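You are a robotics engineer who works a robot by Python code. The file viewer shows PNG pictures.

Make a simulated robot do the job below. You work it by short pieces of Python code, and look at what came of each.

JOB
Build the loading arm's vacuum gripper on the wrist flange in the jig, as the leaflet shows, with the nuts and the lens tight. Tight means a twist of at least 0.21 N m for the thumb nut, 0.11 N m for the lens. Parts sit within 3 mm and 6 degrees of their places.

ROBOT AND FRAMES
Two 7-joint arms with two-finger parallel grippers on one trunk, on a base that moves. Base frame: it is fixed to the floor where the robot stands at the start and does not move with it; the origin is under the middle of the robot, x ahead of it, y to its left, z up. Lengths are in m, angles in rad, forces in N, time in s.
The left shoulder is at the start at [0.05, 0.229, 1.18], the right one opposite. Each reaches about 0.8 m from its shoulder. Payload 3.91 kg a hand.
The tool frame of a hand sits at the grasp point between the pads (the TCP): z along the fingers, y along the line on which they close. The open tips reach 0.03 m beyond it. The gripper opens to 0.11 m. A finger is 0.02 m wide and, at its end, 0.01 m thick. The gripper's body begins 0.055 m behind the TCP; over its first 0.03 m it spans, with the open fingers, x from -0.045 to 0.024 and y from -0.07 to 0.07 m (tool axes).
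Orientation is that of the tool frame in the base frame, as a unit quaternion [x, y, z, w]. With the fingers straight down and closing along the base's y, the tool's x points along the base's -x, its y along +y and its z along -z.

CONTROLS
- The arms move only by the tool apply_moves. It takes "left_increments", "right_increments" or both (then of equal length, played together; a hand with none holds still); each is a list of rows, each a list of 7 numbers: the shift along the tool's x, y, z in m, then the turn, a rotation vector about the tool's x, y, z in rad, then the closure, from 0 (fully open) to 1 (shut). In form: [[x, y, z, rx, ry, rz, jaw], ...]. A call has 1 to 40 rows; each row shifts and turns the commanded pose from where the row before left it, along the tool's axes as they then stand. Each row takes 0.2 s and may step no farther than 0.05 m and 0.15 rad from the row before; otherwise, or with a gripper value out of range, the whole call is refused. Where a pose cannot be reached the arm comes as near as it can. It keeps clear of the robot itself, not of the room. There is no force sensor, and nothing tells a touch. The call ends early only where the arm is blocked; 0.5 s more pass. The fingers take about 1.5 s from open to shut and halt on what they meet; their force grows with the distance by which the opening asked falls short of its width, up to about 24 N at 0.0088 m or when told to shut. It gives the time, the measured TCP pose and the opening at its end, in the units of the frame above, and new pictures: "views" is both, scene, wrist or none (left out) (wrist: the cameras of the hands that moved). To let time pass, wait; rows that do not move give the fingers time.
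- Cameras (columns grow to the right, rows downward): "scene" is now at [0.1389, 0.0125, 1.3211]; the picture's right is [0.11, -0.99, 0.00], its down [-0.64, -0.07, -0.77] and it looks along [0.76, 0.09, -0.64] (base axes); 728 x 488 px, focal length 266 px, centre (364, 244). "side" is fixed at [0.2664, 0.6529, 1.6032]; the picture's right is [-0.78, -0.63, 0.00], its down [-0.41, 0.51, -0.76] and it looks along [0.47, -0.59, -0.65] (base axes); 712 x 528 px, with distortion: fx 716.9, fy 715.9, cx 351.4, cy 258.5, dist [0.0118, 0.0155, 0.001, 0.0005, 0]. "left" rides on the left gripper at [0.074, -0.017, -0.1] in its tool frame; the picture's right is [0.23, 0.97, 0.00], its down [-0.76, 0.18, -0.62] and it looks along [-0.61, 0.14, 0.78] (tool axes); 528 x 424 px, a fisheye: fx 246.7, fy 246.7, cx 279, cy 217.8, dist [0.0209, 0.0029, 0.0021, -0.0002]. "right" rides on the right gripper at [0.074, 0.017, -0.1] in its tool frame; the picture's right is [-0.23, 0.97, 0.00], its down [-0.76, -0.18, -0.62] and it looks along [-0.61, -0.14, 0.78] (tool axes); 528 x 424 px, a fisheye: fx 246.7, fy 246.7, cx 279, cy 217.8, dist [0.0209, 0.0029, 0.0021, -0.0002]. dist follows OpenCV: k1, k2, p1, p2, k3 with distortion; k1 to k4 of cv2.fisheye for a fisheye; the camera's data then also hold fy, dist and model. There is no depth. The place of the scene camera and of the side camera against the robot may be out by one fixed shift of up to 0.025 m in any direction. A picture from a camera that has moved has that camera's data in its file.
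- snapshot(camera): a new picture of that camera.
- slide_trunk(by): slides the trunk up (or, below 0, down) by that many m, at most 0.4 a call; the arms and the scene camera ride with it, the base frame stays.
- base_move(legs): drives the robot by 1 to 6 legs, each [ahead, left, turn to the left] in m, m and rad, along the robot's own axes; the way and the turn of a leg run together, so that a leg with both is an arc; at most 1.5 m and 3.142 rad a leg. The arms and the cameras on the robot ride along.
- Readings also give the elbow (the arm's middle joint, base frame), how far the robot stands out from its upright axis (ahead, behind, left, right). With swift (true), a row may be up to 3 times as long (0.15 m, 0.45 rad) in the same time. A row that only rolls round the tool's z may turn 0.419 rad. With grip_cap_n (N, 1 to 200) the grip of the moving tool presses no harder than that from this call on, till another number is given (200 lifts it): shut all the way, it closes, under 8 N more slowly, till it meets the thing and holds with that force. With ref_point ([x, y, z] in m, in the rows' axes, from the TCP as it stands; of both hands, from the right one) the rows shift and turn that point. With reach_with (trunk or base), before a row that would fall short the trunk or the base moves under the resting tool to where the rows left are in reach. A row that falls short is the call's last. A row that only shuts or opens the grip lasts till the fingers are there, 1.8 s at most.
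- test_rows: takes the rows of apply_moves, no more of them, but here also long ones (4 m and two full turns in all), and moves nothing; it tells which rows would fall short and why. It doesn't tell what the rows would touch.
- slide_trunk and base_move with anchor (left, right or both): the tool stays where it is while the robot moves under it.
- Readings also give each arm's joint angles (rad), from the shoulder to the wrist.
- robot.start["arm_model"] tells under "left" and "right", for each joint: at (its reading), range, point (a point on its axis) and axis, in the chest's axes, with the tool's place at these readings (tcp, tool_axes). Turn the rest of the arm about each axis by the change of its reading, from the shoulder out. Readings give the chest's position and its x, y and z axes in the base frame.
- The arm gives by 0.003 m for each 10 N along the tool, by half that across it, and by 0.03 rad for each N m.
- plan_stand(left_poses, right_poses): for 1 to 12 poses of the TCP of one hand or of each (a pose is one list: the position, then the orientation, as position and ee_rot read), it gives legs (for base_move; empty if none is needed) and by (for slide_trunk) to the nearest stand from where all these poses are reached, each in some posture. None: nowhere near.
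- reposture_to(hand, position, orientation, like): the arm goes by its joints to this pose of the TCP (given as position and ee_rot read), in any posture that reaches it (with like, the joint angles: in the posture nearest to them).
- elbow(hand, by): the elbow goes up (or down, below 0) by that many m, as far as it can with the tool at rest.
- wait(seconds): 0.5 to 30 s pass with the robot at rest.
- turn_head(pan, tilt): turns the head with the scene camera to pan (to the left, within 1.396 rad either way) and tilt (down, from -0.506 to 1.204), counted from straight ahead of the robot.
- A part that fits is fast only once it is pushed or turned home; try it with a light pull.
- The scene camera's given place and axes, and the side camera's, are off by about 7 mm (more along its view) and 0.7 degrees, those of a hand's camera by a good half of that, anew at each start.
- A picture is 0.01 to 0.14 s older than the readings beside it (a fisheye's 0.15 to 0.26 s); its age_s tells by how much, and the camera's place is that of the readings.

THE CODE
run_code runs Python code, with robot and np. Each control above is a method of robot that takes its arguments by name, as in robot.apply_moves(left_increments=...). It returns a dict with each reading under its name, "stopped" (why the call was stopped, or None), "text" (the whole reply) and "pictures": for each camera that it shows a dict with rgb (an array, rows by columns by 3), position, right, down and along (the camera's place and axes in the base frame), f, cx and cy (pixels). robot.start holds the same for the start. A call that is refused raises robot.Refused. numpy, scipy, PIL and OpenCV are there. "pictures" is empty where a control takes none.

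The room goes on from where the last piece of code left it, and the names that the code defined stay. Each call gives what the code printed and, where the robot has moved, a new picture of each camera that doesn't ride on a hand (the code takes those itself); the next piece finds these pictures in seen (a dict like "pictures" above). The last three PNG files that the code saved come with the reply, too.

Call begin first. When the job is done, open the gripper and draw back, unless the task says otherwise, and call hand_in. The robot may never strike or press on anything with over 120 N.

Request:
begin()

```text
The code runs in /workdir/runs/start0.
time_s: 0.0
left_position: [0.3064, 0.1725, 1.1849]
left_ee_rot: [-0.001, 1.0, -0.001, 0.001]
left_finger_gap: 0.1101
left_joint angles: [1.976, 0.852, -1.29, 2.142, -1.005, 1.888, -1.717]
left_elbow: [0.2475, 0.4501, 1.2718]
right_position: [0.3278, -0.127, 1.1266]
right_ee_rot: [0.0, 1.0, 0.002, 0.001]
right_finger_gap: 0.1098
right_joint angles: [1.543, 0.628, -1.037, 2.149, -1.29, 2.011, -1.562]
right_elbow: [0.3117, -0.3967, 1.1848]
trunk travel left (down, up): [-0.4, 0.103]
robot x, y, heading: [-0.0012, 0.0014, 0.005]
stands out: [0.382, 0.295, 0.515, 0.467]
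chest position: [-0.0001, -0.0002, 1.1803]
chest axes: [[1.0, 0.0, 0.0], [0.0, 1.0, 0.0], [0.0, 0.0, 1.0]]
head pan, tilt: [0.113, 0.7]
at 0 s; pictures: scene, side
```

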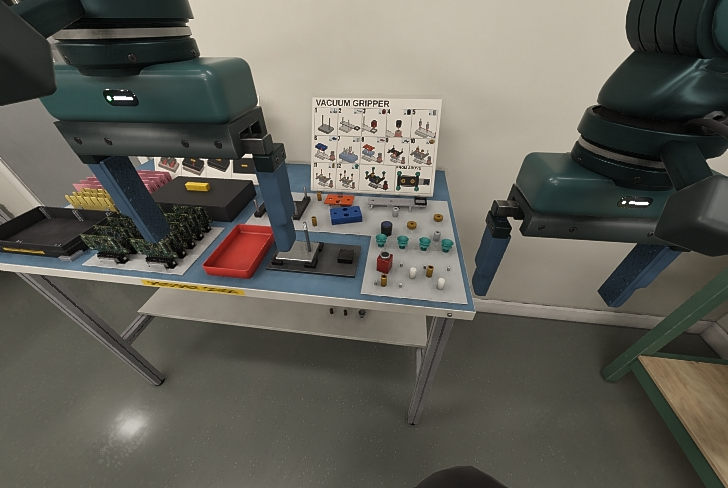

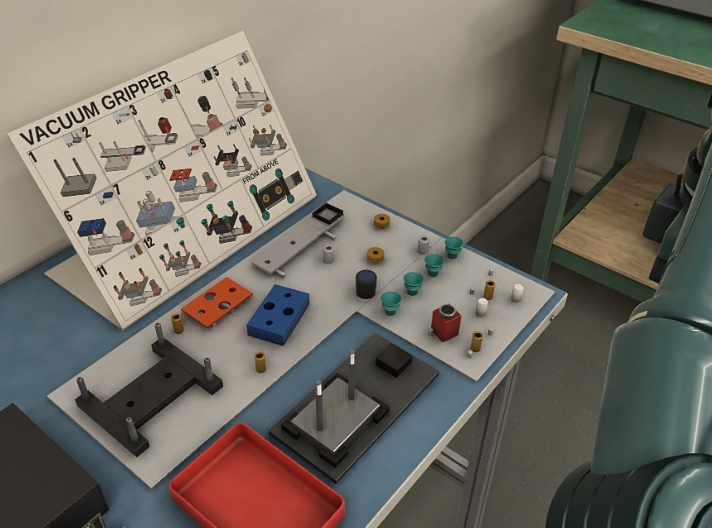

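```python
import json, time
from PIL import Image
s=robot.start
for k,v in s.items():
    if k!='pictures': print(k, str(v)[:1500])
for k,p in s['pictures'].items():
    print(k,{a:(b if a!='rgb' else b.shape) for a,b in p.items()})
r=robot.snapshot(camera='left'); print(r['text'])
p=r['pictures']['left']; Image.fromarray(p['rgb']).save('l.png'); print({a:(b if a!='rgb' else b.shape) for a,b in p.items()})
r=robot.snapshot(camera='right')
p=r['pictures']['right']; Image.fromarray(p['rgb']).save('r.png'); print({a:(b if a!='rgb' else b.shape) for a,b in p.items()})
im=Image.fromarray(s['pictures']['side']['rgb']).crop((0,20,330,340)).resize((1320,1280),Image.LANCZOS); im.save('c.png')
```

```text
stopped None
text time_s: 0.0
left_position: [0.3064, 0.1725, 1.1849]
left_ee_rot: [-0.001, 1.0, -0.001, 0.001]
left_finger_gap: 0.1101
left_joint angles: [1.976, 0.852, -1.29, 2.142, -1.005, 1.888, -1.717]
left_elbow: [0.2475, 0.4501, 1.2718]
right_position: [0.3278, -0.127, 1.1266]
right_ee_rot: [0.0, 1.0, 0.002, 0.001]
right_finger_gap: 0.1098
right_joint angles: [1.543, 0.628, -1.037, 2.149, -1.29, 2.011, -1.562]
right_elbow: [0.3117, -0.3967, 1.1848]
trunk travel left (down, up): [-0.4, 0.103]
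robot x, y, heading: [-0.0012, 0.0014, 0.005]
stands out: [0.382, 0.295, 0.515, 0.467]
chest position: [-0.0001, -0.0002, 1.1803]
chest axes: [[1.0, 0.0, 0.0], [0.0, 1.0, 0.0], [0.0, 0.0, 1.0]]
head pan, tilt: [0.113, 0.7]
time_s 0.0
left_position [0.3064, 0.1725, 1.1849]
left_ee_rot [-0.001, 1.0, -0.001, 0.001]
left_finger_gap 0.1101
left_joint angles [1.976, 0.852, -1.29, 2.142, -1.005, 1.888, -1.717]
left_elbow [0.2475, 0.4501, 1.2718]
right_position [0.3278, -0.127, 1.1266]
right_ee_rot [0.0, 1.0, 0.002, 0.001]
right_finger_gap 0.1098
right_joint angles [1.543, 0.628, -1.037, 2.149, -1.29, 2.011, -1.562]
right_elbow [0.3117, -0.3967, 1.1848]
trunk travel left (down, up) [-0.4, 0.103]
robot x, y, heading [-0.0012, 0.0014, 0.005]
stands out [0.382, 0.295, 0.515, 0.467]
chest position [-0.0001, -0.0002, 1.1803]
chest axes [[1.0, 0.0, 0.0], [0.0, 1.0, 0.0], [0.0, 0.0, 1.0]]
head pan, tilt [0.113, 0.7]
arm_model {'left': {'at': [1.97519, 0.85102, -1.28997, 2.141, -1.00479, 1.88827, -1.71723], 'range': [[-1.15192, 2.96706], [-0.40143, 2.56563], [-2.56563, 2.56563], [0.03491, 2.51327], [-2.86234, 2.86234], [-2.00713, 2.00713], [-3.00197, 3.00197]], 'point': [[0.05, 0.1646, 0.0], [0.05, 0.229, 0.0], [0.1064, 0.2989, 0.0241], [0.249, 0.4494, 0.0912], [0.2786, 0.3651, 0.1315], [0.3072, 0.1735, 0.1955], [0.3073, 0.1734, 0.1405]], 'axis': [[0.0, -1.0, 0.0], [-0.3935, 0.0, 0.9193], [-0.606, -0.752, -0.2594], [0.5696, -0.1826, -0.8014], [-0.1402, 0.9391, -0.3137], [0.989, 0.1477, 0.0001], [-0.0003, 0.0016, 1.0]], 'slides': [False, False, False, False, False, False, False], 'tcp': [0.3073, 0.1732, 0.0055], 'tool_axes': [[-1.0, -0.0018, -0.0003], [-0.0018, 1.0, -0.0016], [0.0003, -0.0016, -1.0]]}, 'right': {'at': [1.54217, 0.62762, -1.03638, 2.14885, -1.28997, 2.00992, -1.56259], 'range':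 [[-1.15192, 2.96706], [-0.40143, 2.56563], [-2.56563, 2.56563], [0.03491, 2.51327], [-2.86234, 2.86234], [-2.00713, 2.00713], [-3.00197, 3.00197]], 'point': [[0.05, -0.1646, 0.0], [0.05, -0.229, 0.0], [0.1252, -0.2836, -0.0021], [0.3112, -0.3971, 0.0027], [0.3298, -0.3125, 0.0487], [0.3284, -0.128, 0.1358], [0.3284, -0.1279, 0.0808]], 'axis': [[0.0, -1.0, 0.0], [-0.0285, 0.0, -0.9996], [0.8091, -0.5872, -0.0231], [-0.2744, -0.4123, 0.8688], [-0.007, 0.9043, 0.4269], [-1.0, -0.0075, -0.0004], [0.0004, 0.0019, -1.0]], 'slides': [False, False, False, False, False, False, False], 'tcp': [0.3285, -0.1277, -0.0542],
scene {'position': array([0.1389, 0.0125, 1.3211]), 'right': array([ 0.1134, -0.9936,  0.    ]), 'down': array([-0.6398, -0.073 , -0.765 ]), 'along': array([ 0.7601,  0.0867, -0.644 ]), 'f': 265.6, 'cx': 364.0, 'cy': 244.0, 'age_s': 0.035, 'rgb': (488, 728, 3)}
right {'position': array([ 0.2542, -0.1109,  1.2261]), 'right': array([0.2275, 0.9738, 0.0019]), 'down': array([ 0.7614, -0.1791,  0.623 ]), 'along': array([ 0.6069, -0.1402, -0.7823]), 'f': 246.7, 'cx': 279.0, 'cy': 217.8, 'fy': 246.7, 'dist': array([ 0.0209,  0.0029,  0.0021, -0.0002]), 'model': 'fisheye', 'age_s': 0.157, 'rgb': (424, 528, 3)}
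left {'position': array([0.2325, 0.1569, 1.2858]), 'right': array([-0.2301,  0.9731, -0.0012]), 'down': array([0.7613, 0.1808, 0.6226]), 'along': array([ 0.6062,  0.1424, -0.7825]), 'f': 246.7, 'cx': 279.0, 'cy': 217.8, 'fy': 246.7, 'dist': array([ 0.0209,  0.0029,  0.0021, -0.0002]), 'model': 'fisheye', 'age_s': 0.199, 'rgb': (424, 528, 3)}
side {'position': array([0.2664, 0.6529, 1.6032]), 'right': array([-0.7802, -0.6255,  0.    ]), 'down': array([-0.4071,  0.5078, -0.7592]), 'along': array([ 0.4749, -0.5924, -0.6508]), 'f': 716.9, 'cx': 351.4, 'cy': 258.5, 'fy': 715.9, 'dist': array([0.0118, 0.0155, 0.001 , 0.0005, 0.    ]), 'model': 'radial', 'age_s': 0.019, 'rgb': (528, 712, 3)}
taken
{'position': array([0.2325, 0.1569, 1.2858]), 'right': array([-0.2301,  0.9731, -0.0012]), 'down': array([0.7613, 0.1808, 0.6226]), 'along': array([ 0.6062,  0.1424, -0.7825]), 'f': 246.7, 'cx': 279.0, 'cy': 217.8, 'fy': 246.7, 'dist': array([ 0.0209,  0.0029,  0.0021, -0.0002]), 'model': 'fisheye', 'age_s': 0.199, 'rgb': (424, 528, 3)}
{'position': array([ 0.2542, -0.1109,  1.2261]), 'right': array([0.2275, 0.9738, 0.0019]), 'down': array([ 0.7614, -0.1791,  0.623 ]), 'along': array([ 0.6069, -0.1402, -0.7823]), 'f': 246.7, 'cx': 279.0, 'cy': 217.8, 'fy': 246.7, 'dist': array([ 0.0209,  0.0029,  0.0021, -0.0002]), 'model': 'fisheye', 'age_s': 0.157, 'rgb': (424, 528, 3)}
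at 0 s; pictures: l.png, r.png, c.png
```

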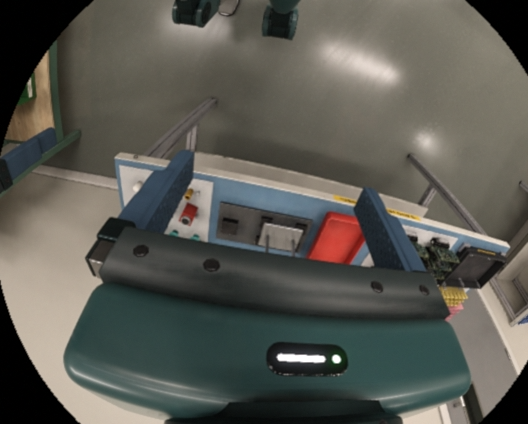

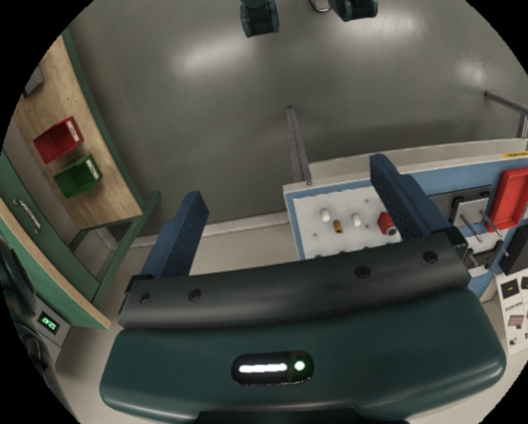

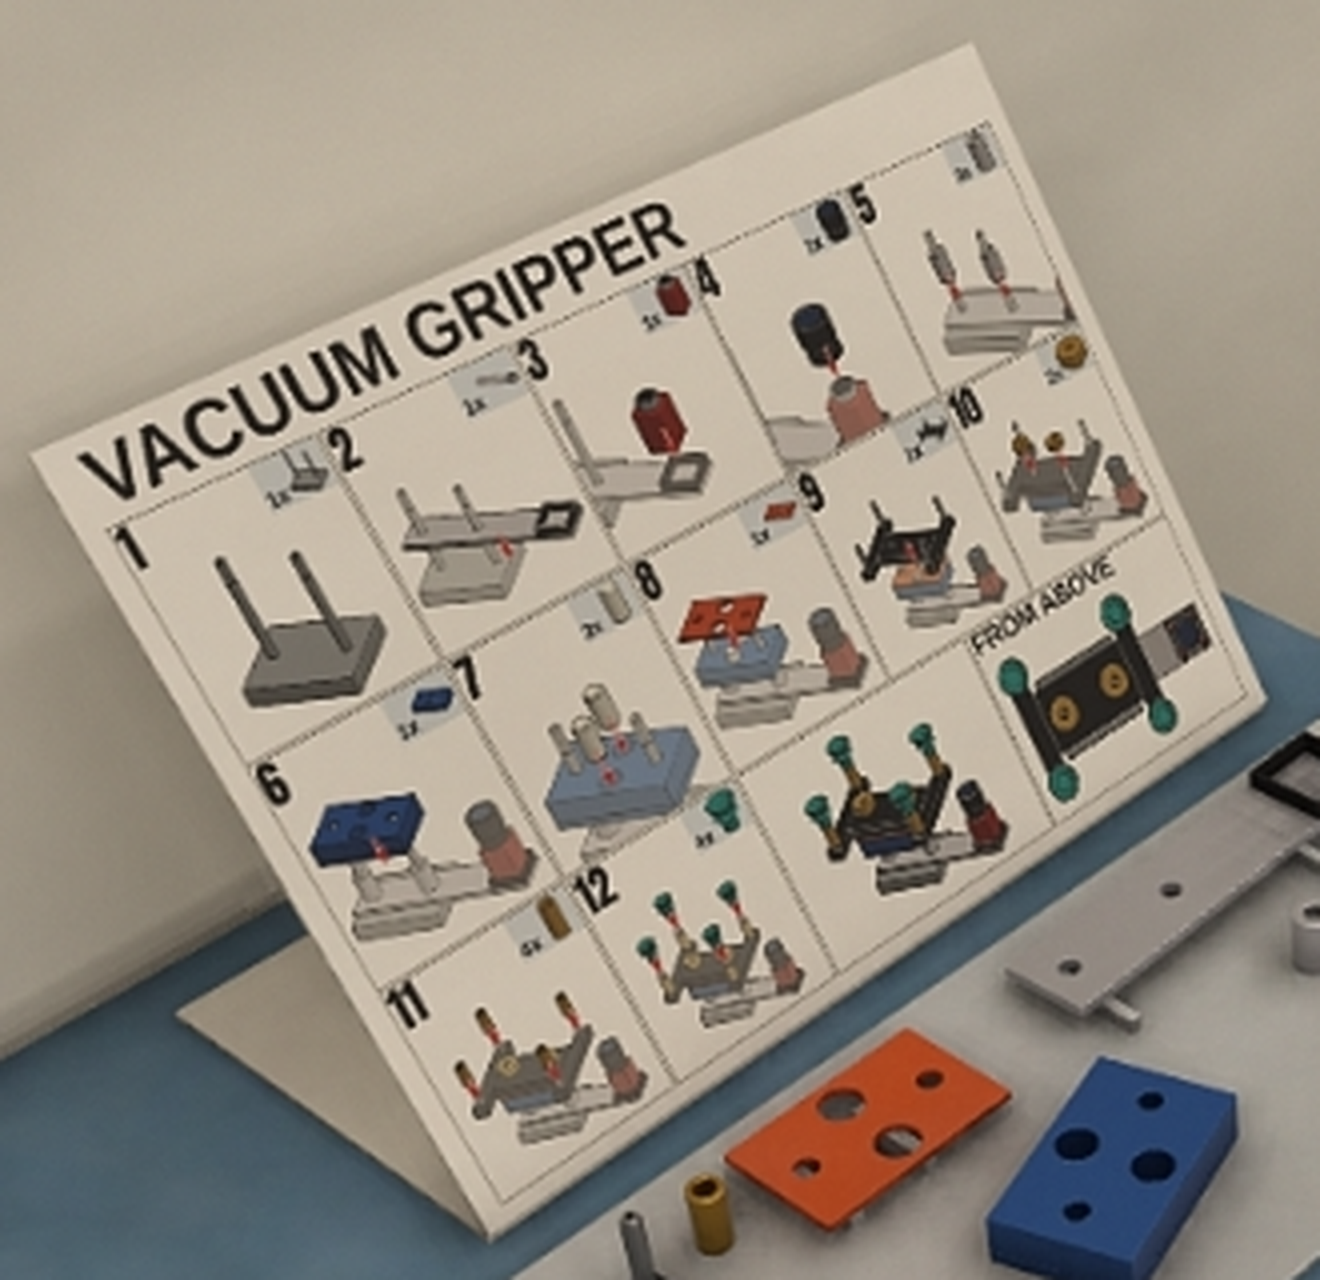

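```python
lib = r'''
import numpy as np, cv2, time
from PIL import Image, ImageDraw
from scipy.spatial.transform import Rotation as Rot
def camR(p): return np.stack([p['right'],p['down'],p['along']],1).astype(float)
def camK(p): return np.array([[p['f'],0,p['cx']],[0,p.get('fy',p['f']),p['cy']],[0,0,1.]])
def cray(p,uv):
    uv=np.array(uv,float).reshape(-1,2)
    x=(uv[:,0]-p['cx'])/p['f']; y=(uv[:,1]-p['cy'])/p.get('fy',p['f'])
    m=p.get('model')
    if m=='fisheye':
        k=p['dist']; td=np.hypot(x,y); t=td.copy()
        for i in range(20):
            t=td/(1+k[0]*t**2+k[1]*t**4+k[2]*t**6+k[3]*t**8)
        s=np.sin(t)/np.maximum(td,1e-12)
        d=np.stack([x*s,y*s,np.cos(t)],1)
    elif m=='radial':
        q=cv2.undistortPoints(uv.reshape(-1,1,2),camK(p),np.array(p['dist'],float)).reshape(-1,2)
        d=np.c_[q,np.ones(len(q))]
    else: d=np.stack([x,y,np.ones_like(x)],1)
    return d/np.linalg.norm(d,axis=1,keepdims=True)
def ray(p,uv):
    d=cray(p,uv)@camR(p).T
    return d/np.linalg.norm(d,axis=1,keepdims=True)
def cproj(p,c):
    m=p.get('model')
    if m=='fisheye':
        k=p['dist']; r=np.hypot(c[:,0],c[:,1]); t=np.arctan2(r,c[:,2])
        td=t*(1+k[0]*t**2+k[1]*t**4+k[2]*t**6+k[3]*t**8); s=td/np.maximum(r,1e-12)
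        x=c[:,0]*s;y=c[:,1]*s
    else:
        x=c[:,0]/c[:,2];y=c[:,1]/c[:,2]
        if m=='radial':
            k1,k2,p1,p2,k3=p['dist']; r2=x*x+y*y; g=1+k1*r2+k2*r2**2+k3*r2**3
            x,y=x*g+2*p1*x*y+p2*(r2+2*x*x), y*g+p1*(r2+2*y*y)+2*p2*x*y
    return np.stack([x*p['f']+p['cx'],y*p.get('fy',p['f'])+p['cy']],1)
def proj(p,X):
    X=np.array(X,float).reshape(-1,3)
    return cproj(p,(X-p['position'])@camR(p))
def onz(p,uv,z):
    d=ray(p,uv); o=np.array(p['position']); t=(z-o[2])/d[:,2]
    return (o+d*t[:,None]).squeeze()
def tri(obs):
    A=np.zeros((3,3));b=np.zeros(3)
    for p,uv in obs:
        d=ray(p,uv)[0];M=np.eye(3)-np.outer(d,d);A+=M;b+=M@p['position']
    X=np.linalg.solve(A,b)
    return X,[np.round(proj(p,X)[0]-np.array(uv),1) for p,uv in obs]
def crop(p,box,s,name,grid=True):
    x0,y0,x1,y1=box
    im=Image.fromarray(p['rgb']).crop(box).resize((int((x1-x0)*s),int((y1-y0)*s)),Image.BICUBIC)
    if grid:
        d=ImageDraw.Draw(im); st=10 if s>=5 else 20 if s>=2.5 else 50
        for x in range((x0//st+1)*st,x1,st):
            X=(x+.5-x0)*s; d.line([(X,0),(X,8)],fill=(255,255,0)); d.text((X-8,9),str(x),fill=(255,255,0))
        for y in range((y0//st+1)*st,y1,st):
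            Y=(y+.5-y0)*s; d.line([(0,Y),(8,Y)],fill=(255,255,0)); d.text((9,Y-5),str(y),fill=(255,255,0))
    if name: im.save(name)
    return im
'''
open('lib.py','w').write(lib); exec(lib)
np.set_printoptions(precision=4,suppress=True,linewidth=150)
S0=s['pictures']['scene']; D0=s['pictures']['side']
for n,a,b in [('corner',(474,311),(567,294)),('matcorner',(466,303),(556,291)),('mat2',(361,292),(475,379)),('mat3',(447,202),(343,191)),('cam',(385,254),(447,311)),('lens',(386,224),(366,276)),('nut',(438,216),(382,219))]:
    print(n,tri([(S0,a),(D0,b)]))
crop(S0,(230,90,490,320),5,'a.png')
crop(D0,(30,170,580,500),2.5,'b.png')
```

```text
corner (array([ 0.5112, -0.1854,  0.8388]), [array([ 0.1, -0.1]), array([0. , 0.1])])
matcorner (array([ 0.5232, -0.1683,  0.8497]), [array([ 0.2, -0.4]), array([0.2, 0.5])])
mat2 (array([0.5265, 0.0624, 0.8531]), [array([ 0.5, -0.9]), array([0.7, 1.6])])
mat3 (array([ 0.9536, -0.1796,  0.8438]), [array([-0.3,  0.5]), array([ 0. , -1.1])])
cam (array([0.6067, 0.0159, 0.8986]), [array([0., 0.]), array([ 0. , -0.1])])
lens (array([0.7461, 0.0194, 0.8867]), [array([ 0.2, -0.3]), array([0.1, 0.6])])
nut (array([ 0.8307, -0.1337,  0.8654]), [array([-0.3,  0.6]), array([-0. , -1.2])])
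at 0 s; pictures: a.png, b.png
```

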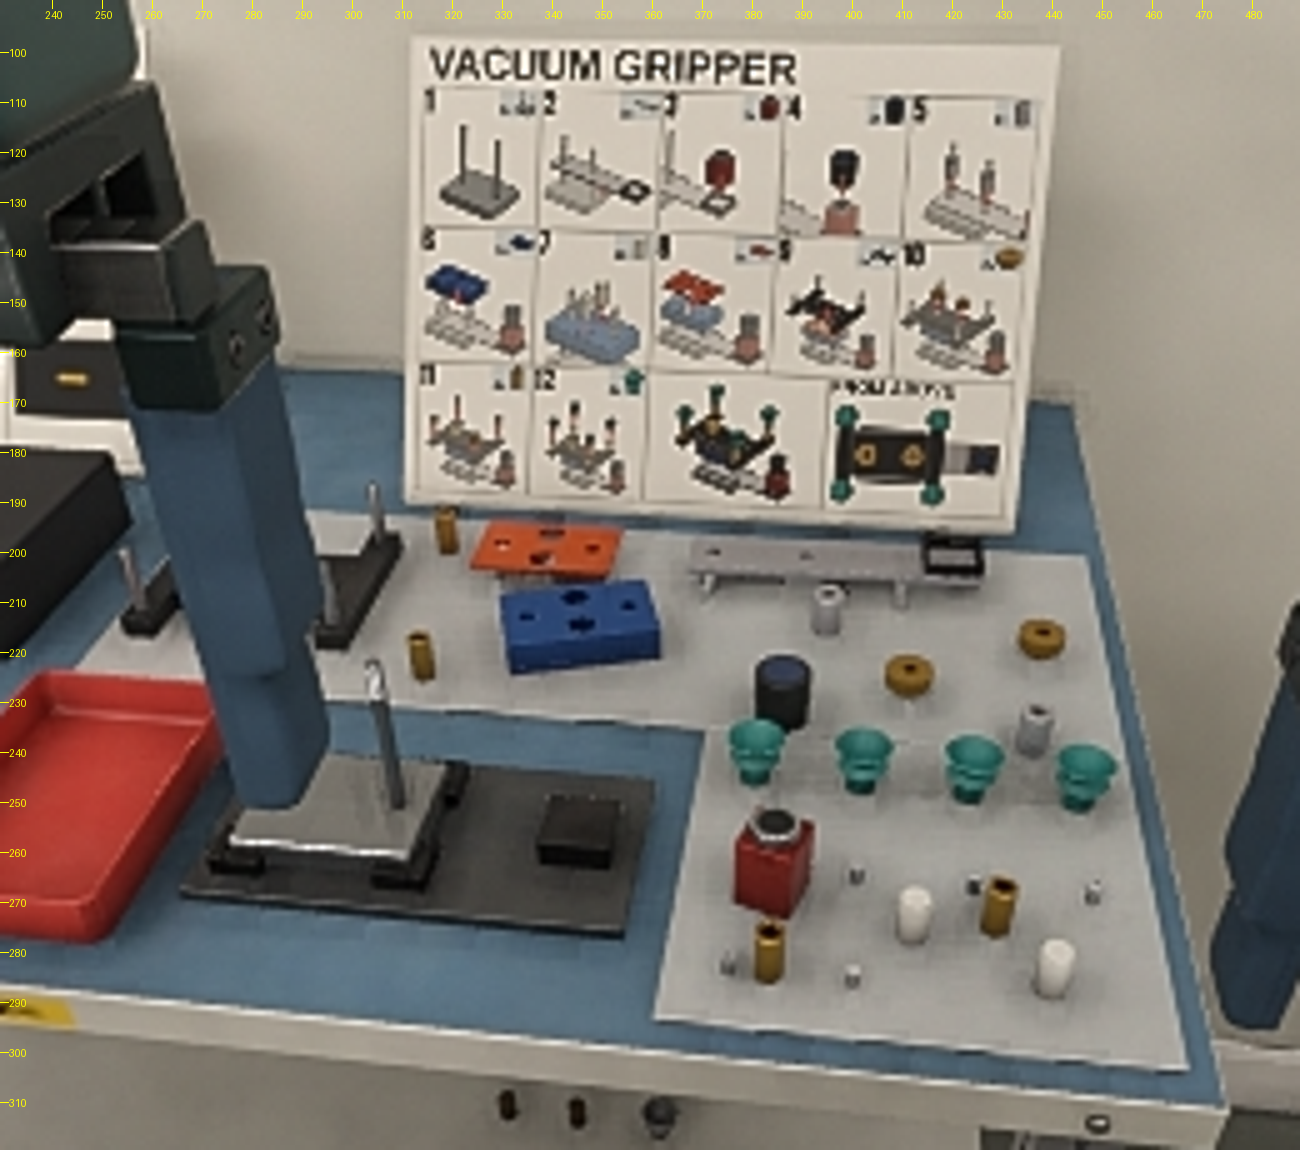

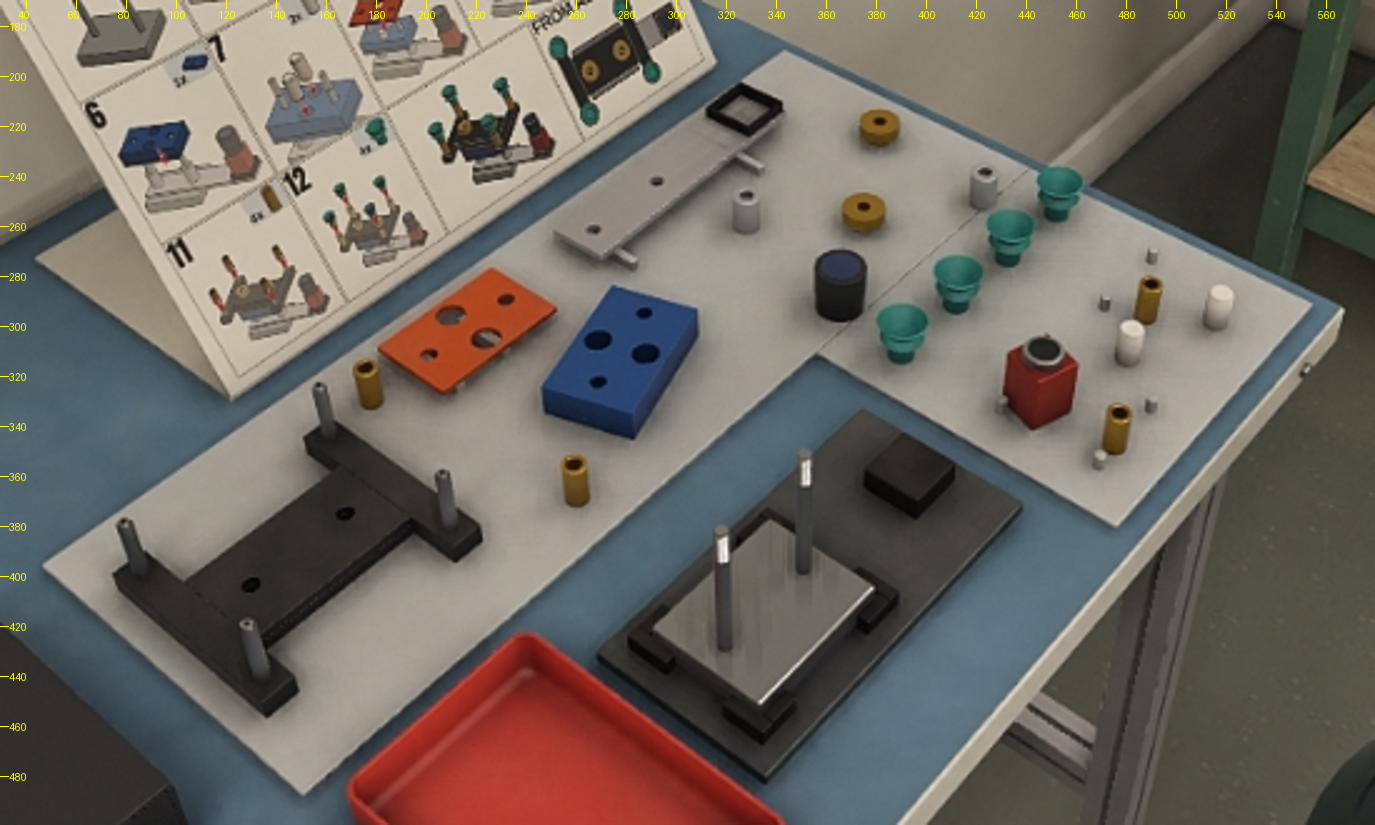

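```python
print(json.dumps(s['arm_model']))
for n,b,z in [('stud1',(318,430),0.875),('stud2',(351,398),0.875),('frame',(148,390),0.86),('gasket',(217,300),0.86),('bracket',(290,243),0.86),('block',(278,310),0.87),('leafL',(123,329),0.85),('leafR',(316,193),0.85),('mat',(47,396),.85),('mat',(152,487),.85)]:
    print(n,onz(D0,b,z))
print(tri([(S0,(312,97)),(D0,(8,133))]),tri([(S0,(441,99)),(D0,(243,31))]))
q=[0,1,0,0]
print(robot.plan_stand(left_poses=[[0.62,0.15,0.88]+q,[0.85,0.35,0.87]+q,[0.9,0.15,0.87]+q])['text'])
print(robot.plan_stand(right_poses=[[0.62,0.15,0.88]+q,[0.9,-0.05,0.87]+q,[0.58,-0.1,0.87]+q])['text'])
```

```text
{"left": {"at": [1.97519, 0.85102, -1.28997, 2.141, -1.00479, 1.88827, -1.71723], "range": [[-1.15192, 2.96706], [-0.40143, 2.56563], [-2.56563, 2.56563], [0.03491, 2.51327], [-2.86234, 2.86234], [-2.00713, 2.00713], [-3.00197, 3.00197]], "point": [[0.05, 0.1646, 0.0], [0.05, 0.229, 0.0], [0.1064, 0.2989, 0.0241], [0.249, 0.4494, 0.0912], [0.2786, 0.3651, 0.1315], [0.3072, 0.1735, 0.1955], [0.3073, 0.1734, 0.1405]], "axis": [[0.0, -1.0, 0.0], [-0.3935, 0.0, 0.9193], [-0.606, -0.752, -0.2594], [0.5696, -0.1826, -0.8014], [-0.1402, 0.9391, -0.3137], [0.989, 0.1477, 0.0001], [-0.0003, 0.0016, 1.0]], "slides": [false, false, false, false, false, false, false], "tcp": [0.3073, 0.1732, 0.0055], "tool_axes": [[-1.0, -0.0018, -0.0003], [-0.0018, 1.0, -0.0016], [0.0003, -0.0016, -1.0]]}, "right": {"at": [1.54217, 0.62762, -1.03638, 2.14885, -1.28997, 2.00992, -1.56259], "range": [[-1.15192, 2.96706], [-0.40143, 2.56563], [-2.56563, 2.56563], [0.03491, 2.51327], [-2.86234, 2.86234], [-2.00713, 2.00713], [-3.00197, 3.00197]], "point": [[0.05, -0.1646, 0.0], [0.05, -0.229, 0.0], [0.1252, -0.2836, -0.0021], [0.3112, -0.3971, 0.0027], [0.3298, -0.3125, 0.0487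], [0.3284, -0.128, 0.1358], [0.3284, -0.1279, 0.0808]], "axis": [[0.0, -1.0, 0.0], [-0.0285, 0.0, -0.9996], [0.8091, -0.5872, -0.0231], [-0.2744, -0.4123, 0.8688], [-0.007, 0.9043, 0.4269], [-1.0, -0.0075, -0.0004], [0.0004, 0.0019, -1.0]], "slides": [false, false, false, false, false, false, false], "tcp": [0.3285, -0.1277, -0.0542], "tool_axes": [[-1.0, 0.0007, -0.0004], [0.0007, 1.0, 0.0019], [0.0004, 0.0019, -1.0]]}}
stud1 [0.6284 0.2664 0.875 ]
stud2 [0.6276 0.2032 0.875 ]
frame [0.851  0.3498 0.86  ]
gasket [0.9056 0.1761 0.86  ]
bracket [0.9114 0.0087 0.86  ]
block [0.8126 0.1417 0.87  ]
leafL [0.9758 0.2962 0.85  ]
leafR [ 0.9799 -0.1348  0.85  ]
mat [0.9547 0.4348 0.85  ]
mat [0.7407 0.4356 0.85  ]
(array([1.1149, 0.2997, 1.1244]), [array([ 0.1, -0.1]), array([0.1, 0.3])]) (array([ 1.1166, -0.1243,  1.1242]), [array([-0.6,  1.1]), array([ 0.3, -2.2])])
legs: [[0.3, 0.15, 0.0], [0.0, 0.0, -0.524]]
by: 0.0
legs: [[0.3, 0.225, 0.0], [0.0, 0.0, 0.262]]
by: 0.0
at 0 s; pictures: scene, side
```

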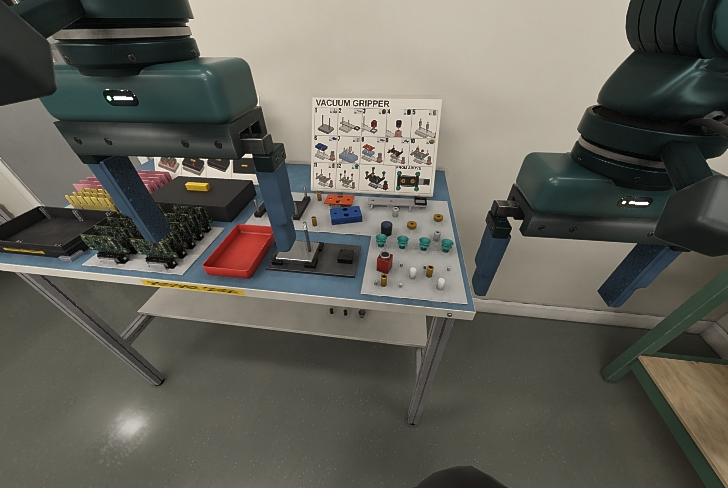

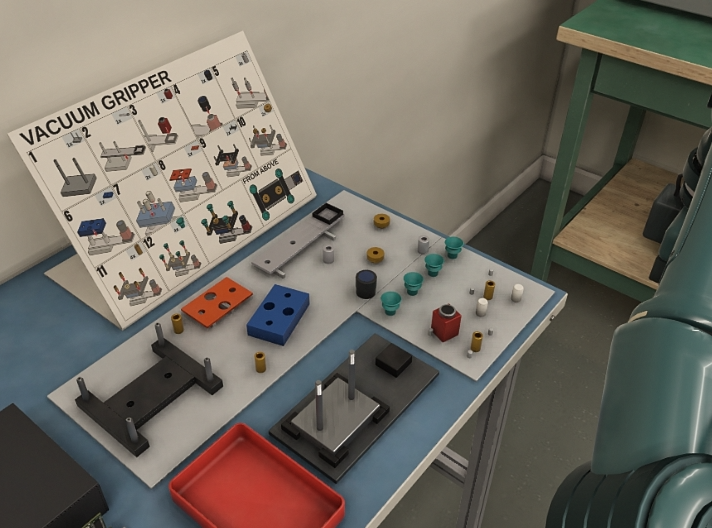

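```python
print('legs',onz(S0,[(412,424),(160,384)],0.0))
print('greenleg',onz(S0,[(608,378)],0.0))
for z in (0.2,0.3,0.4): print('shelf',z,onz(S0,[(137,313),(425,345)],z).ravel())
r=robot.turn_head(pan=0.0,tilt=1.2)
p=r['pictures']['scene']; print(r['text'])
Image.fromarray(p['rgb']).save('a.png')
```

```text
legs [[ 0.5333 -0.1493  0.    ]
 [ 0.5625  1.0361  0.    ]]
greenleg [ 0.8335 -1.0944  0.    ]
shelf 0.2 [ 0.8     1.2323  0.2     0.7899 -0.1905  0.2   ]
shelf 0.3 [ 0.741   1.1235  0.3     0.7318 -0.1724  0.3   ]
shelf 0.4 [ 0.6821  1.0147  0.4     0.6737 -0.1543  0.4   ]
time_s: 1.3
left_position: [0.3064, 0.1725, 1.1849]
left_ee_rot: [-0.001, 1.0, -0.001, 0.001]
left_finger_gap: 0.1101
left_joint angles: [1.976, 0.852, -1.29, 2.142, -1.005, 1.888, -1.717]
left_elbow: [0.2475, 0.4501, 1.2718]
right_position: [0.3278, -0.127, 1.1266]
right_ee_rot: [0.0, 1.0, 0.002, 0.001]
right_finger_gap: 0.1098
right_joint angles: [1.543, 0.628, -1.037, 2.149, -1.29, 2.011, -1.562]
right_elbow: [0.3117, -0.3967, 1.1848]
trunk travel left (down, up): [-0.4, 0.103]
robot x, y, heading: [-0.0012, 0.0014, 0.005]
stands out: [0.382, 0.295, 0.515, 0.467]
chest position: [-0.0001, -0.0002, 1.1803]
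chest axes: [[1.0, 0.0, 0.0], [0.0, 1.0, 0.0], [0.0, 0.0, 1.0]]
head pan, tilt: [0.0, 1.197]
at 1 s; pictures: scene, side, a.png
```

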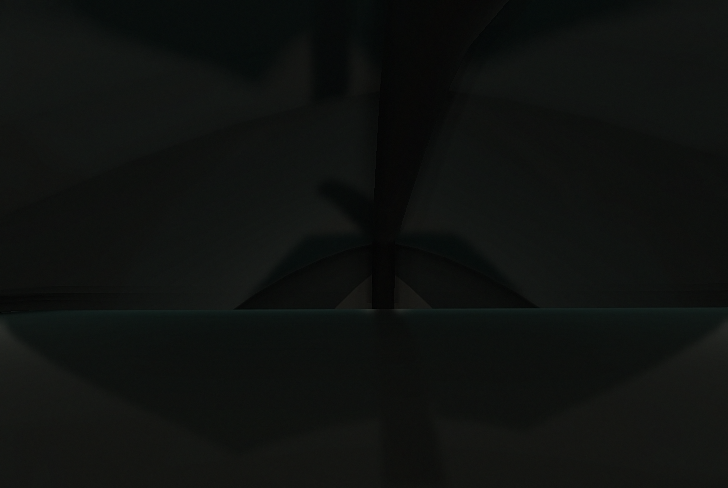

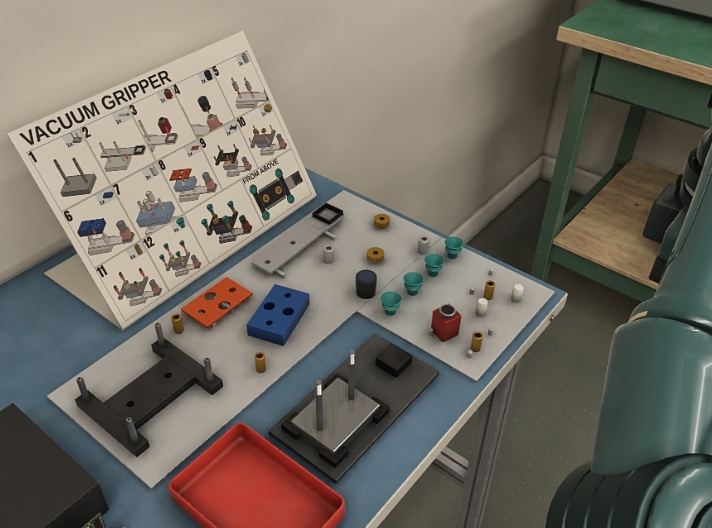

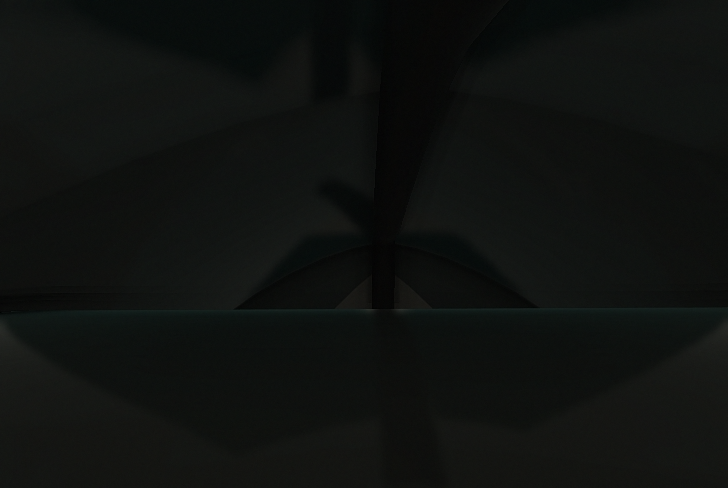

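```python
lib2 = r'''
ST={}
def upd(r):
    ST['r']=r
    if r.get('stopped'): print('STOPPED:',r['stopped'])
    return r
def meas(h,r=None):
    r=r or ST['r']
    return np.array(r[h+'_position'],float),Rot.from_quat(r[h+'_ee_rot']).as_matrix()
def gap(h): return ST['r'][h+'_finger_gap']
R0=np.diag([-1.,1,-1])
def Rz(a): return Rot.from_rotvec([0,0,a]).as_matrix()
def Ry(a): return Rot.from_rotvec([0,a,0]).as_matrix()
def Rx(a): return Rot.from_rotvec([a,0,0]).as_matrix()
def ori(yaw=0,pitch=0,roll=0):
    # degrees; yaw about base z; pitch>0: fingers point forward (away from the camera side)
    return Rz(np.radians(yaw))@Ry(-np.radians(pitch))@Rx(np.radians(roll))@R0
def ypr(R):
    a=Rot.from_matrix(R@R0.T).as_euler('ZYX',degrees=True); return np.array([a[0],-a[1],a[2]])
def rows_to(p0,Ra,p1,Rb,jaw,step=0.03,rstep=0.12,nmin=1):
    rv=Rot.from_matrix(Ra.T@Rb).as_rotvec()
    n=int(max(nmin,np.ceil(np.linalg.norm(p1-p0)/step-1e-9),np.ceil(np.linalg.norm(rv)/rstep-1e-9)))
    rows=[];R=Ra.copy();dR=Rot.from_rotvec(rv/n).as_matrix()
    for i in range(n):
        rows.append(list(map(float,np.r_[R.T@(p1-p0)/n,rv/n,jaw]))); R=R@dR
    return rows
def jw(g): return float(np.clip(1-g/0.11,0,1))
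'''
open('lib2.py','w').write(lib2); exec(lib2)
upd(robot.turn_head(pan=0.0,tilt=0.85))
p0,Ra=meas('right')
rows=rows_to(p0,Ra,p0+np.array([0.0,0,0]),ori(0,-50),0.0)
print(robot.test_rows(right_increments=rows)['text'])
rows=rows_to(p0,Ra,p0+np.array([0.0,0,0]),ori(90,0),0.0)
print(robot.test_rows(right_increments=rows)['text'])
```

```text
every row is in reach
right hand would fall short: row 14 (row 14: joint 6, 7 at its end (1 is at the shoulder); short by 0.002 m and 0.122 rad; another posture of the arm reaches the last pose; with reach_with the robot looks for a place from which the rows are in reach)
at 3 s; pictures: scene, side
```

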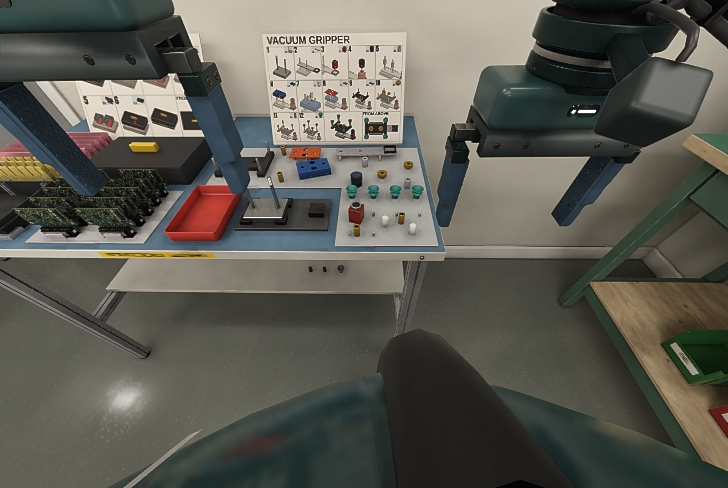

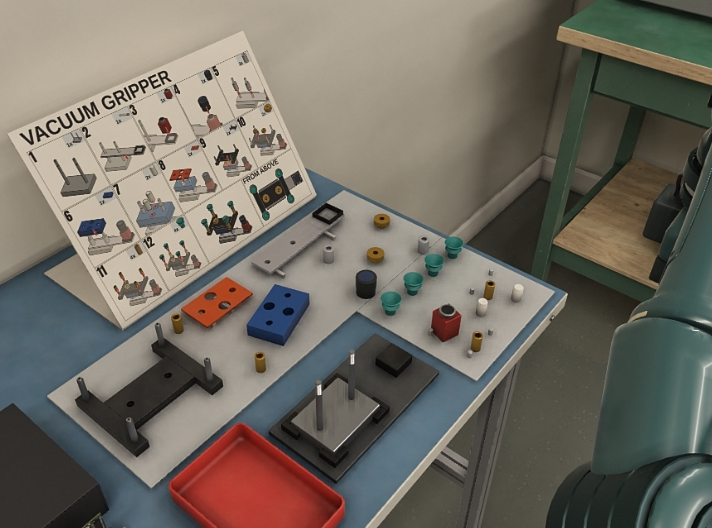

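```python
p0,Ra=meas('right')
rows=rows_to(p0,Ra,p0+np.array([0.03,0,0]),ori(0,-45),0.0)
r=upd(robot.apply_moves(right_increments=rows,views='wrist'))
print(r['text']); print(ypr(meas('right')[1]))
P=r['pictures']['right']; crop(P,(0,0,528,424),2,'a.png')
```

```text
time_s: 4.4
left_position: [0.3064, 0.1725, 1.1851]
left_ee_rot: [-0.001, 1.0, -0.001, 0.001]
left_finger_gap: 0.1101
left_joint angles: [1.976, 0.852, -1.292, 2.142, -1.005, 1.887, -1.717]
left_elbow: [0.2469, 0.4496, 1.2743]
right_position: [0.3576, -0.1276, 1.1265]
right_ee_rot: [-0.002, 0.924, 0.0, -0.382]
right_finger_gap: 0.1098
right_joint angles: [1.751, 0.545, -1.571, 1.562, -0.682, 2.016, -1.909]
right_elbow: [0.3179, -0.3741, 1.228]
right joints allow a turn about the tool's z of: [5.585, -1.047]
trunk travel left (down, up): [-0.4, 0.103]
robot x, y, heading: [-0.0012, 0.0014, 0.005]
stands out: [0.547, 0.295, 0.515, 0.433]
chest position: [-0.0002, 0.0003, 1.1793]
chest axes: [[1.0, 0.0, 0.0001], [0.0, 1.0, 0.0001], [-0.0001, -0.0001, 1.0]]
head pan, tilt: [0.0, 0.852]
[  0.2992 -44.9221   0.1237]
at 4 s; pictures: scene, side, a.png
```

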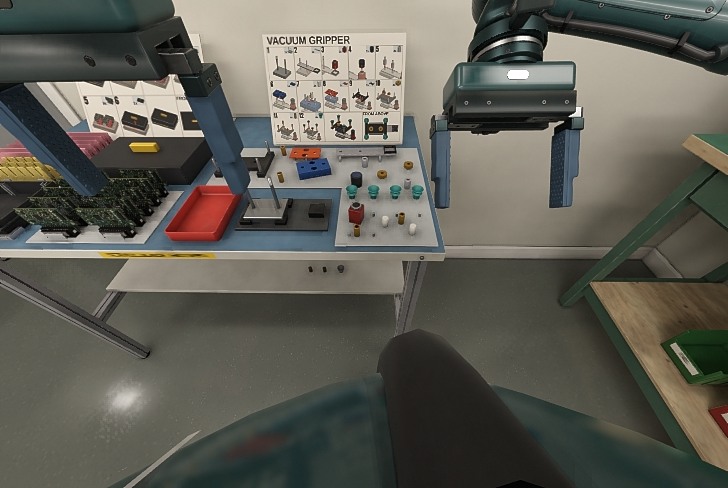

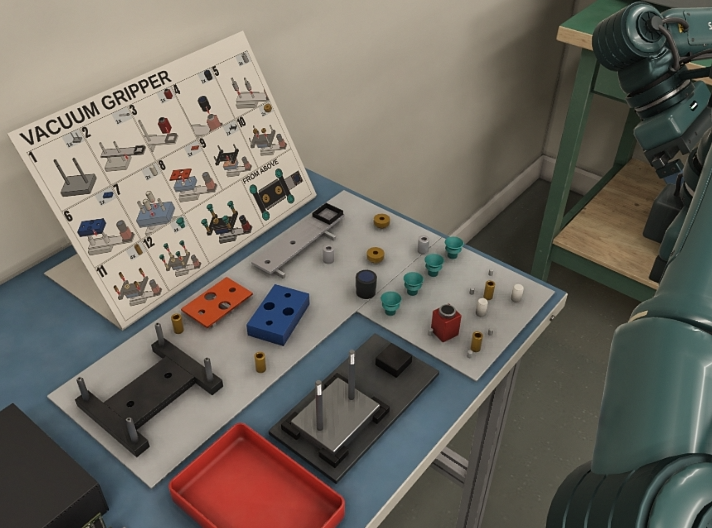

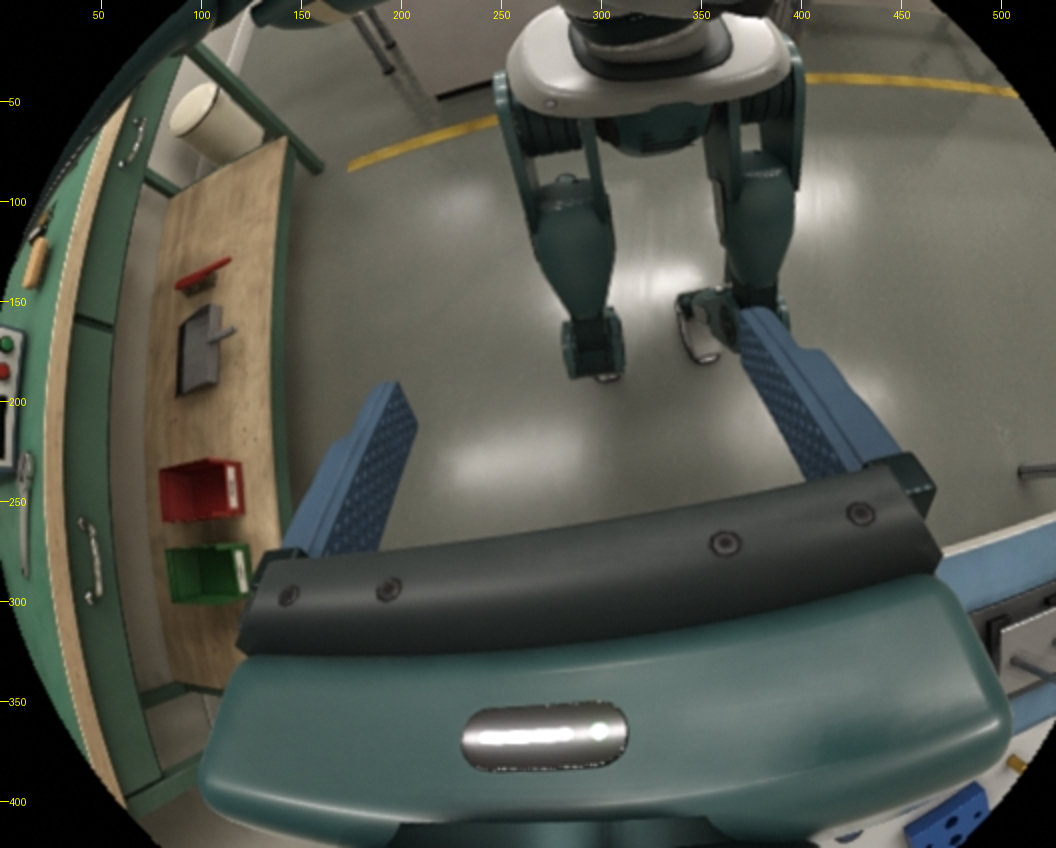

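```python
PR0=s['pictures']['right']
print('knee',tri([(PR0,(260,32)),(P,(297,188))]))
for z in (0.75,0.8,0.85,0.9): print(z,onz(P,[(320,57)],z))
p0,Ra=meas('right')
rows=rows_to(p0,Ra,p0+np.array([0.0,0,0]),ori(0,-25),0.0)
r=upd(robot.apply_moves(right_increments=rows,views='wrist'))
P2=r['pictures']['right']; crop(P2,(0,0,528,424),2,'a.png')
```

```text
knee (array([ 0.1862, -0.1498,  0.4341]), [array([ 0.1, -0. ]), array([-0., -0.])])
0.75 [-0.0679 -0.0129  0.75  ]
0.8 [-0.0232 -0.0227  0.8   ]
0.85 [ 0.0215 -0.0324  0.85  ]
0.9 [ 0.0662 -0.0422  0.9   ]
at 5 s; pictures: scene, side, a.png
```

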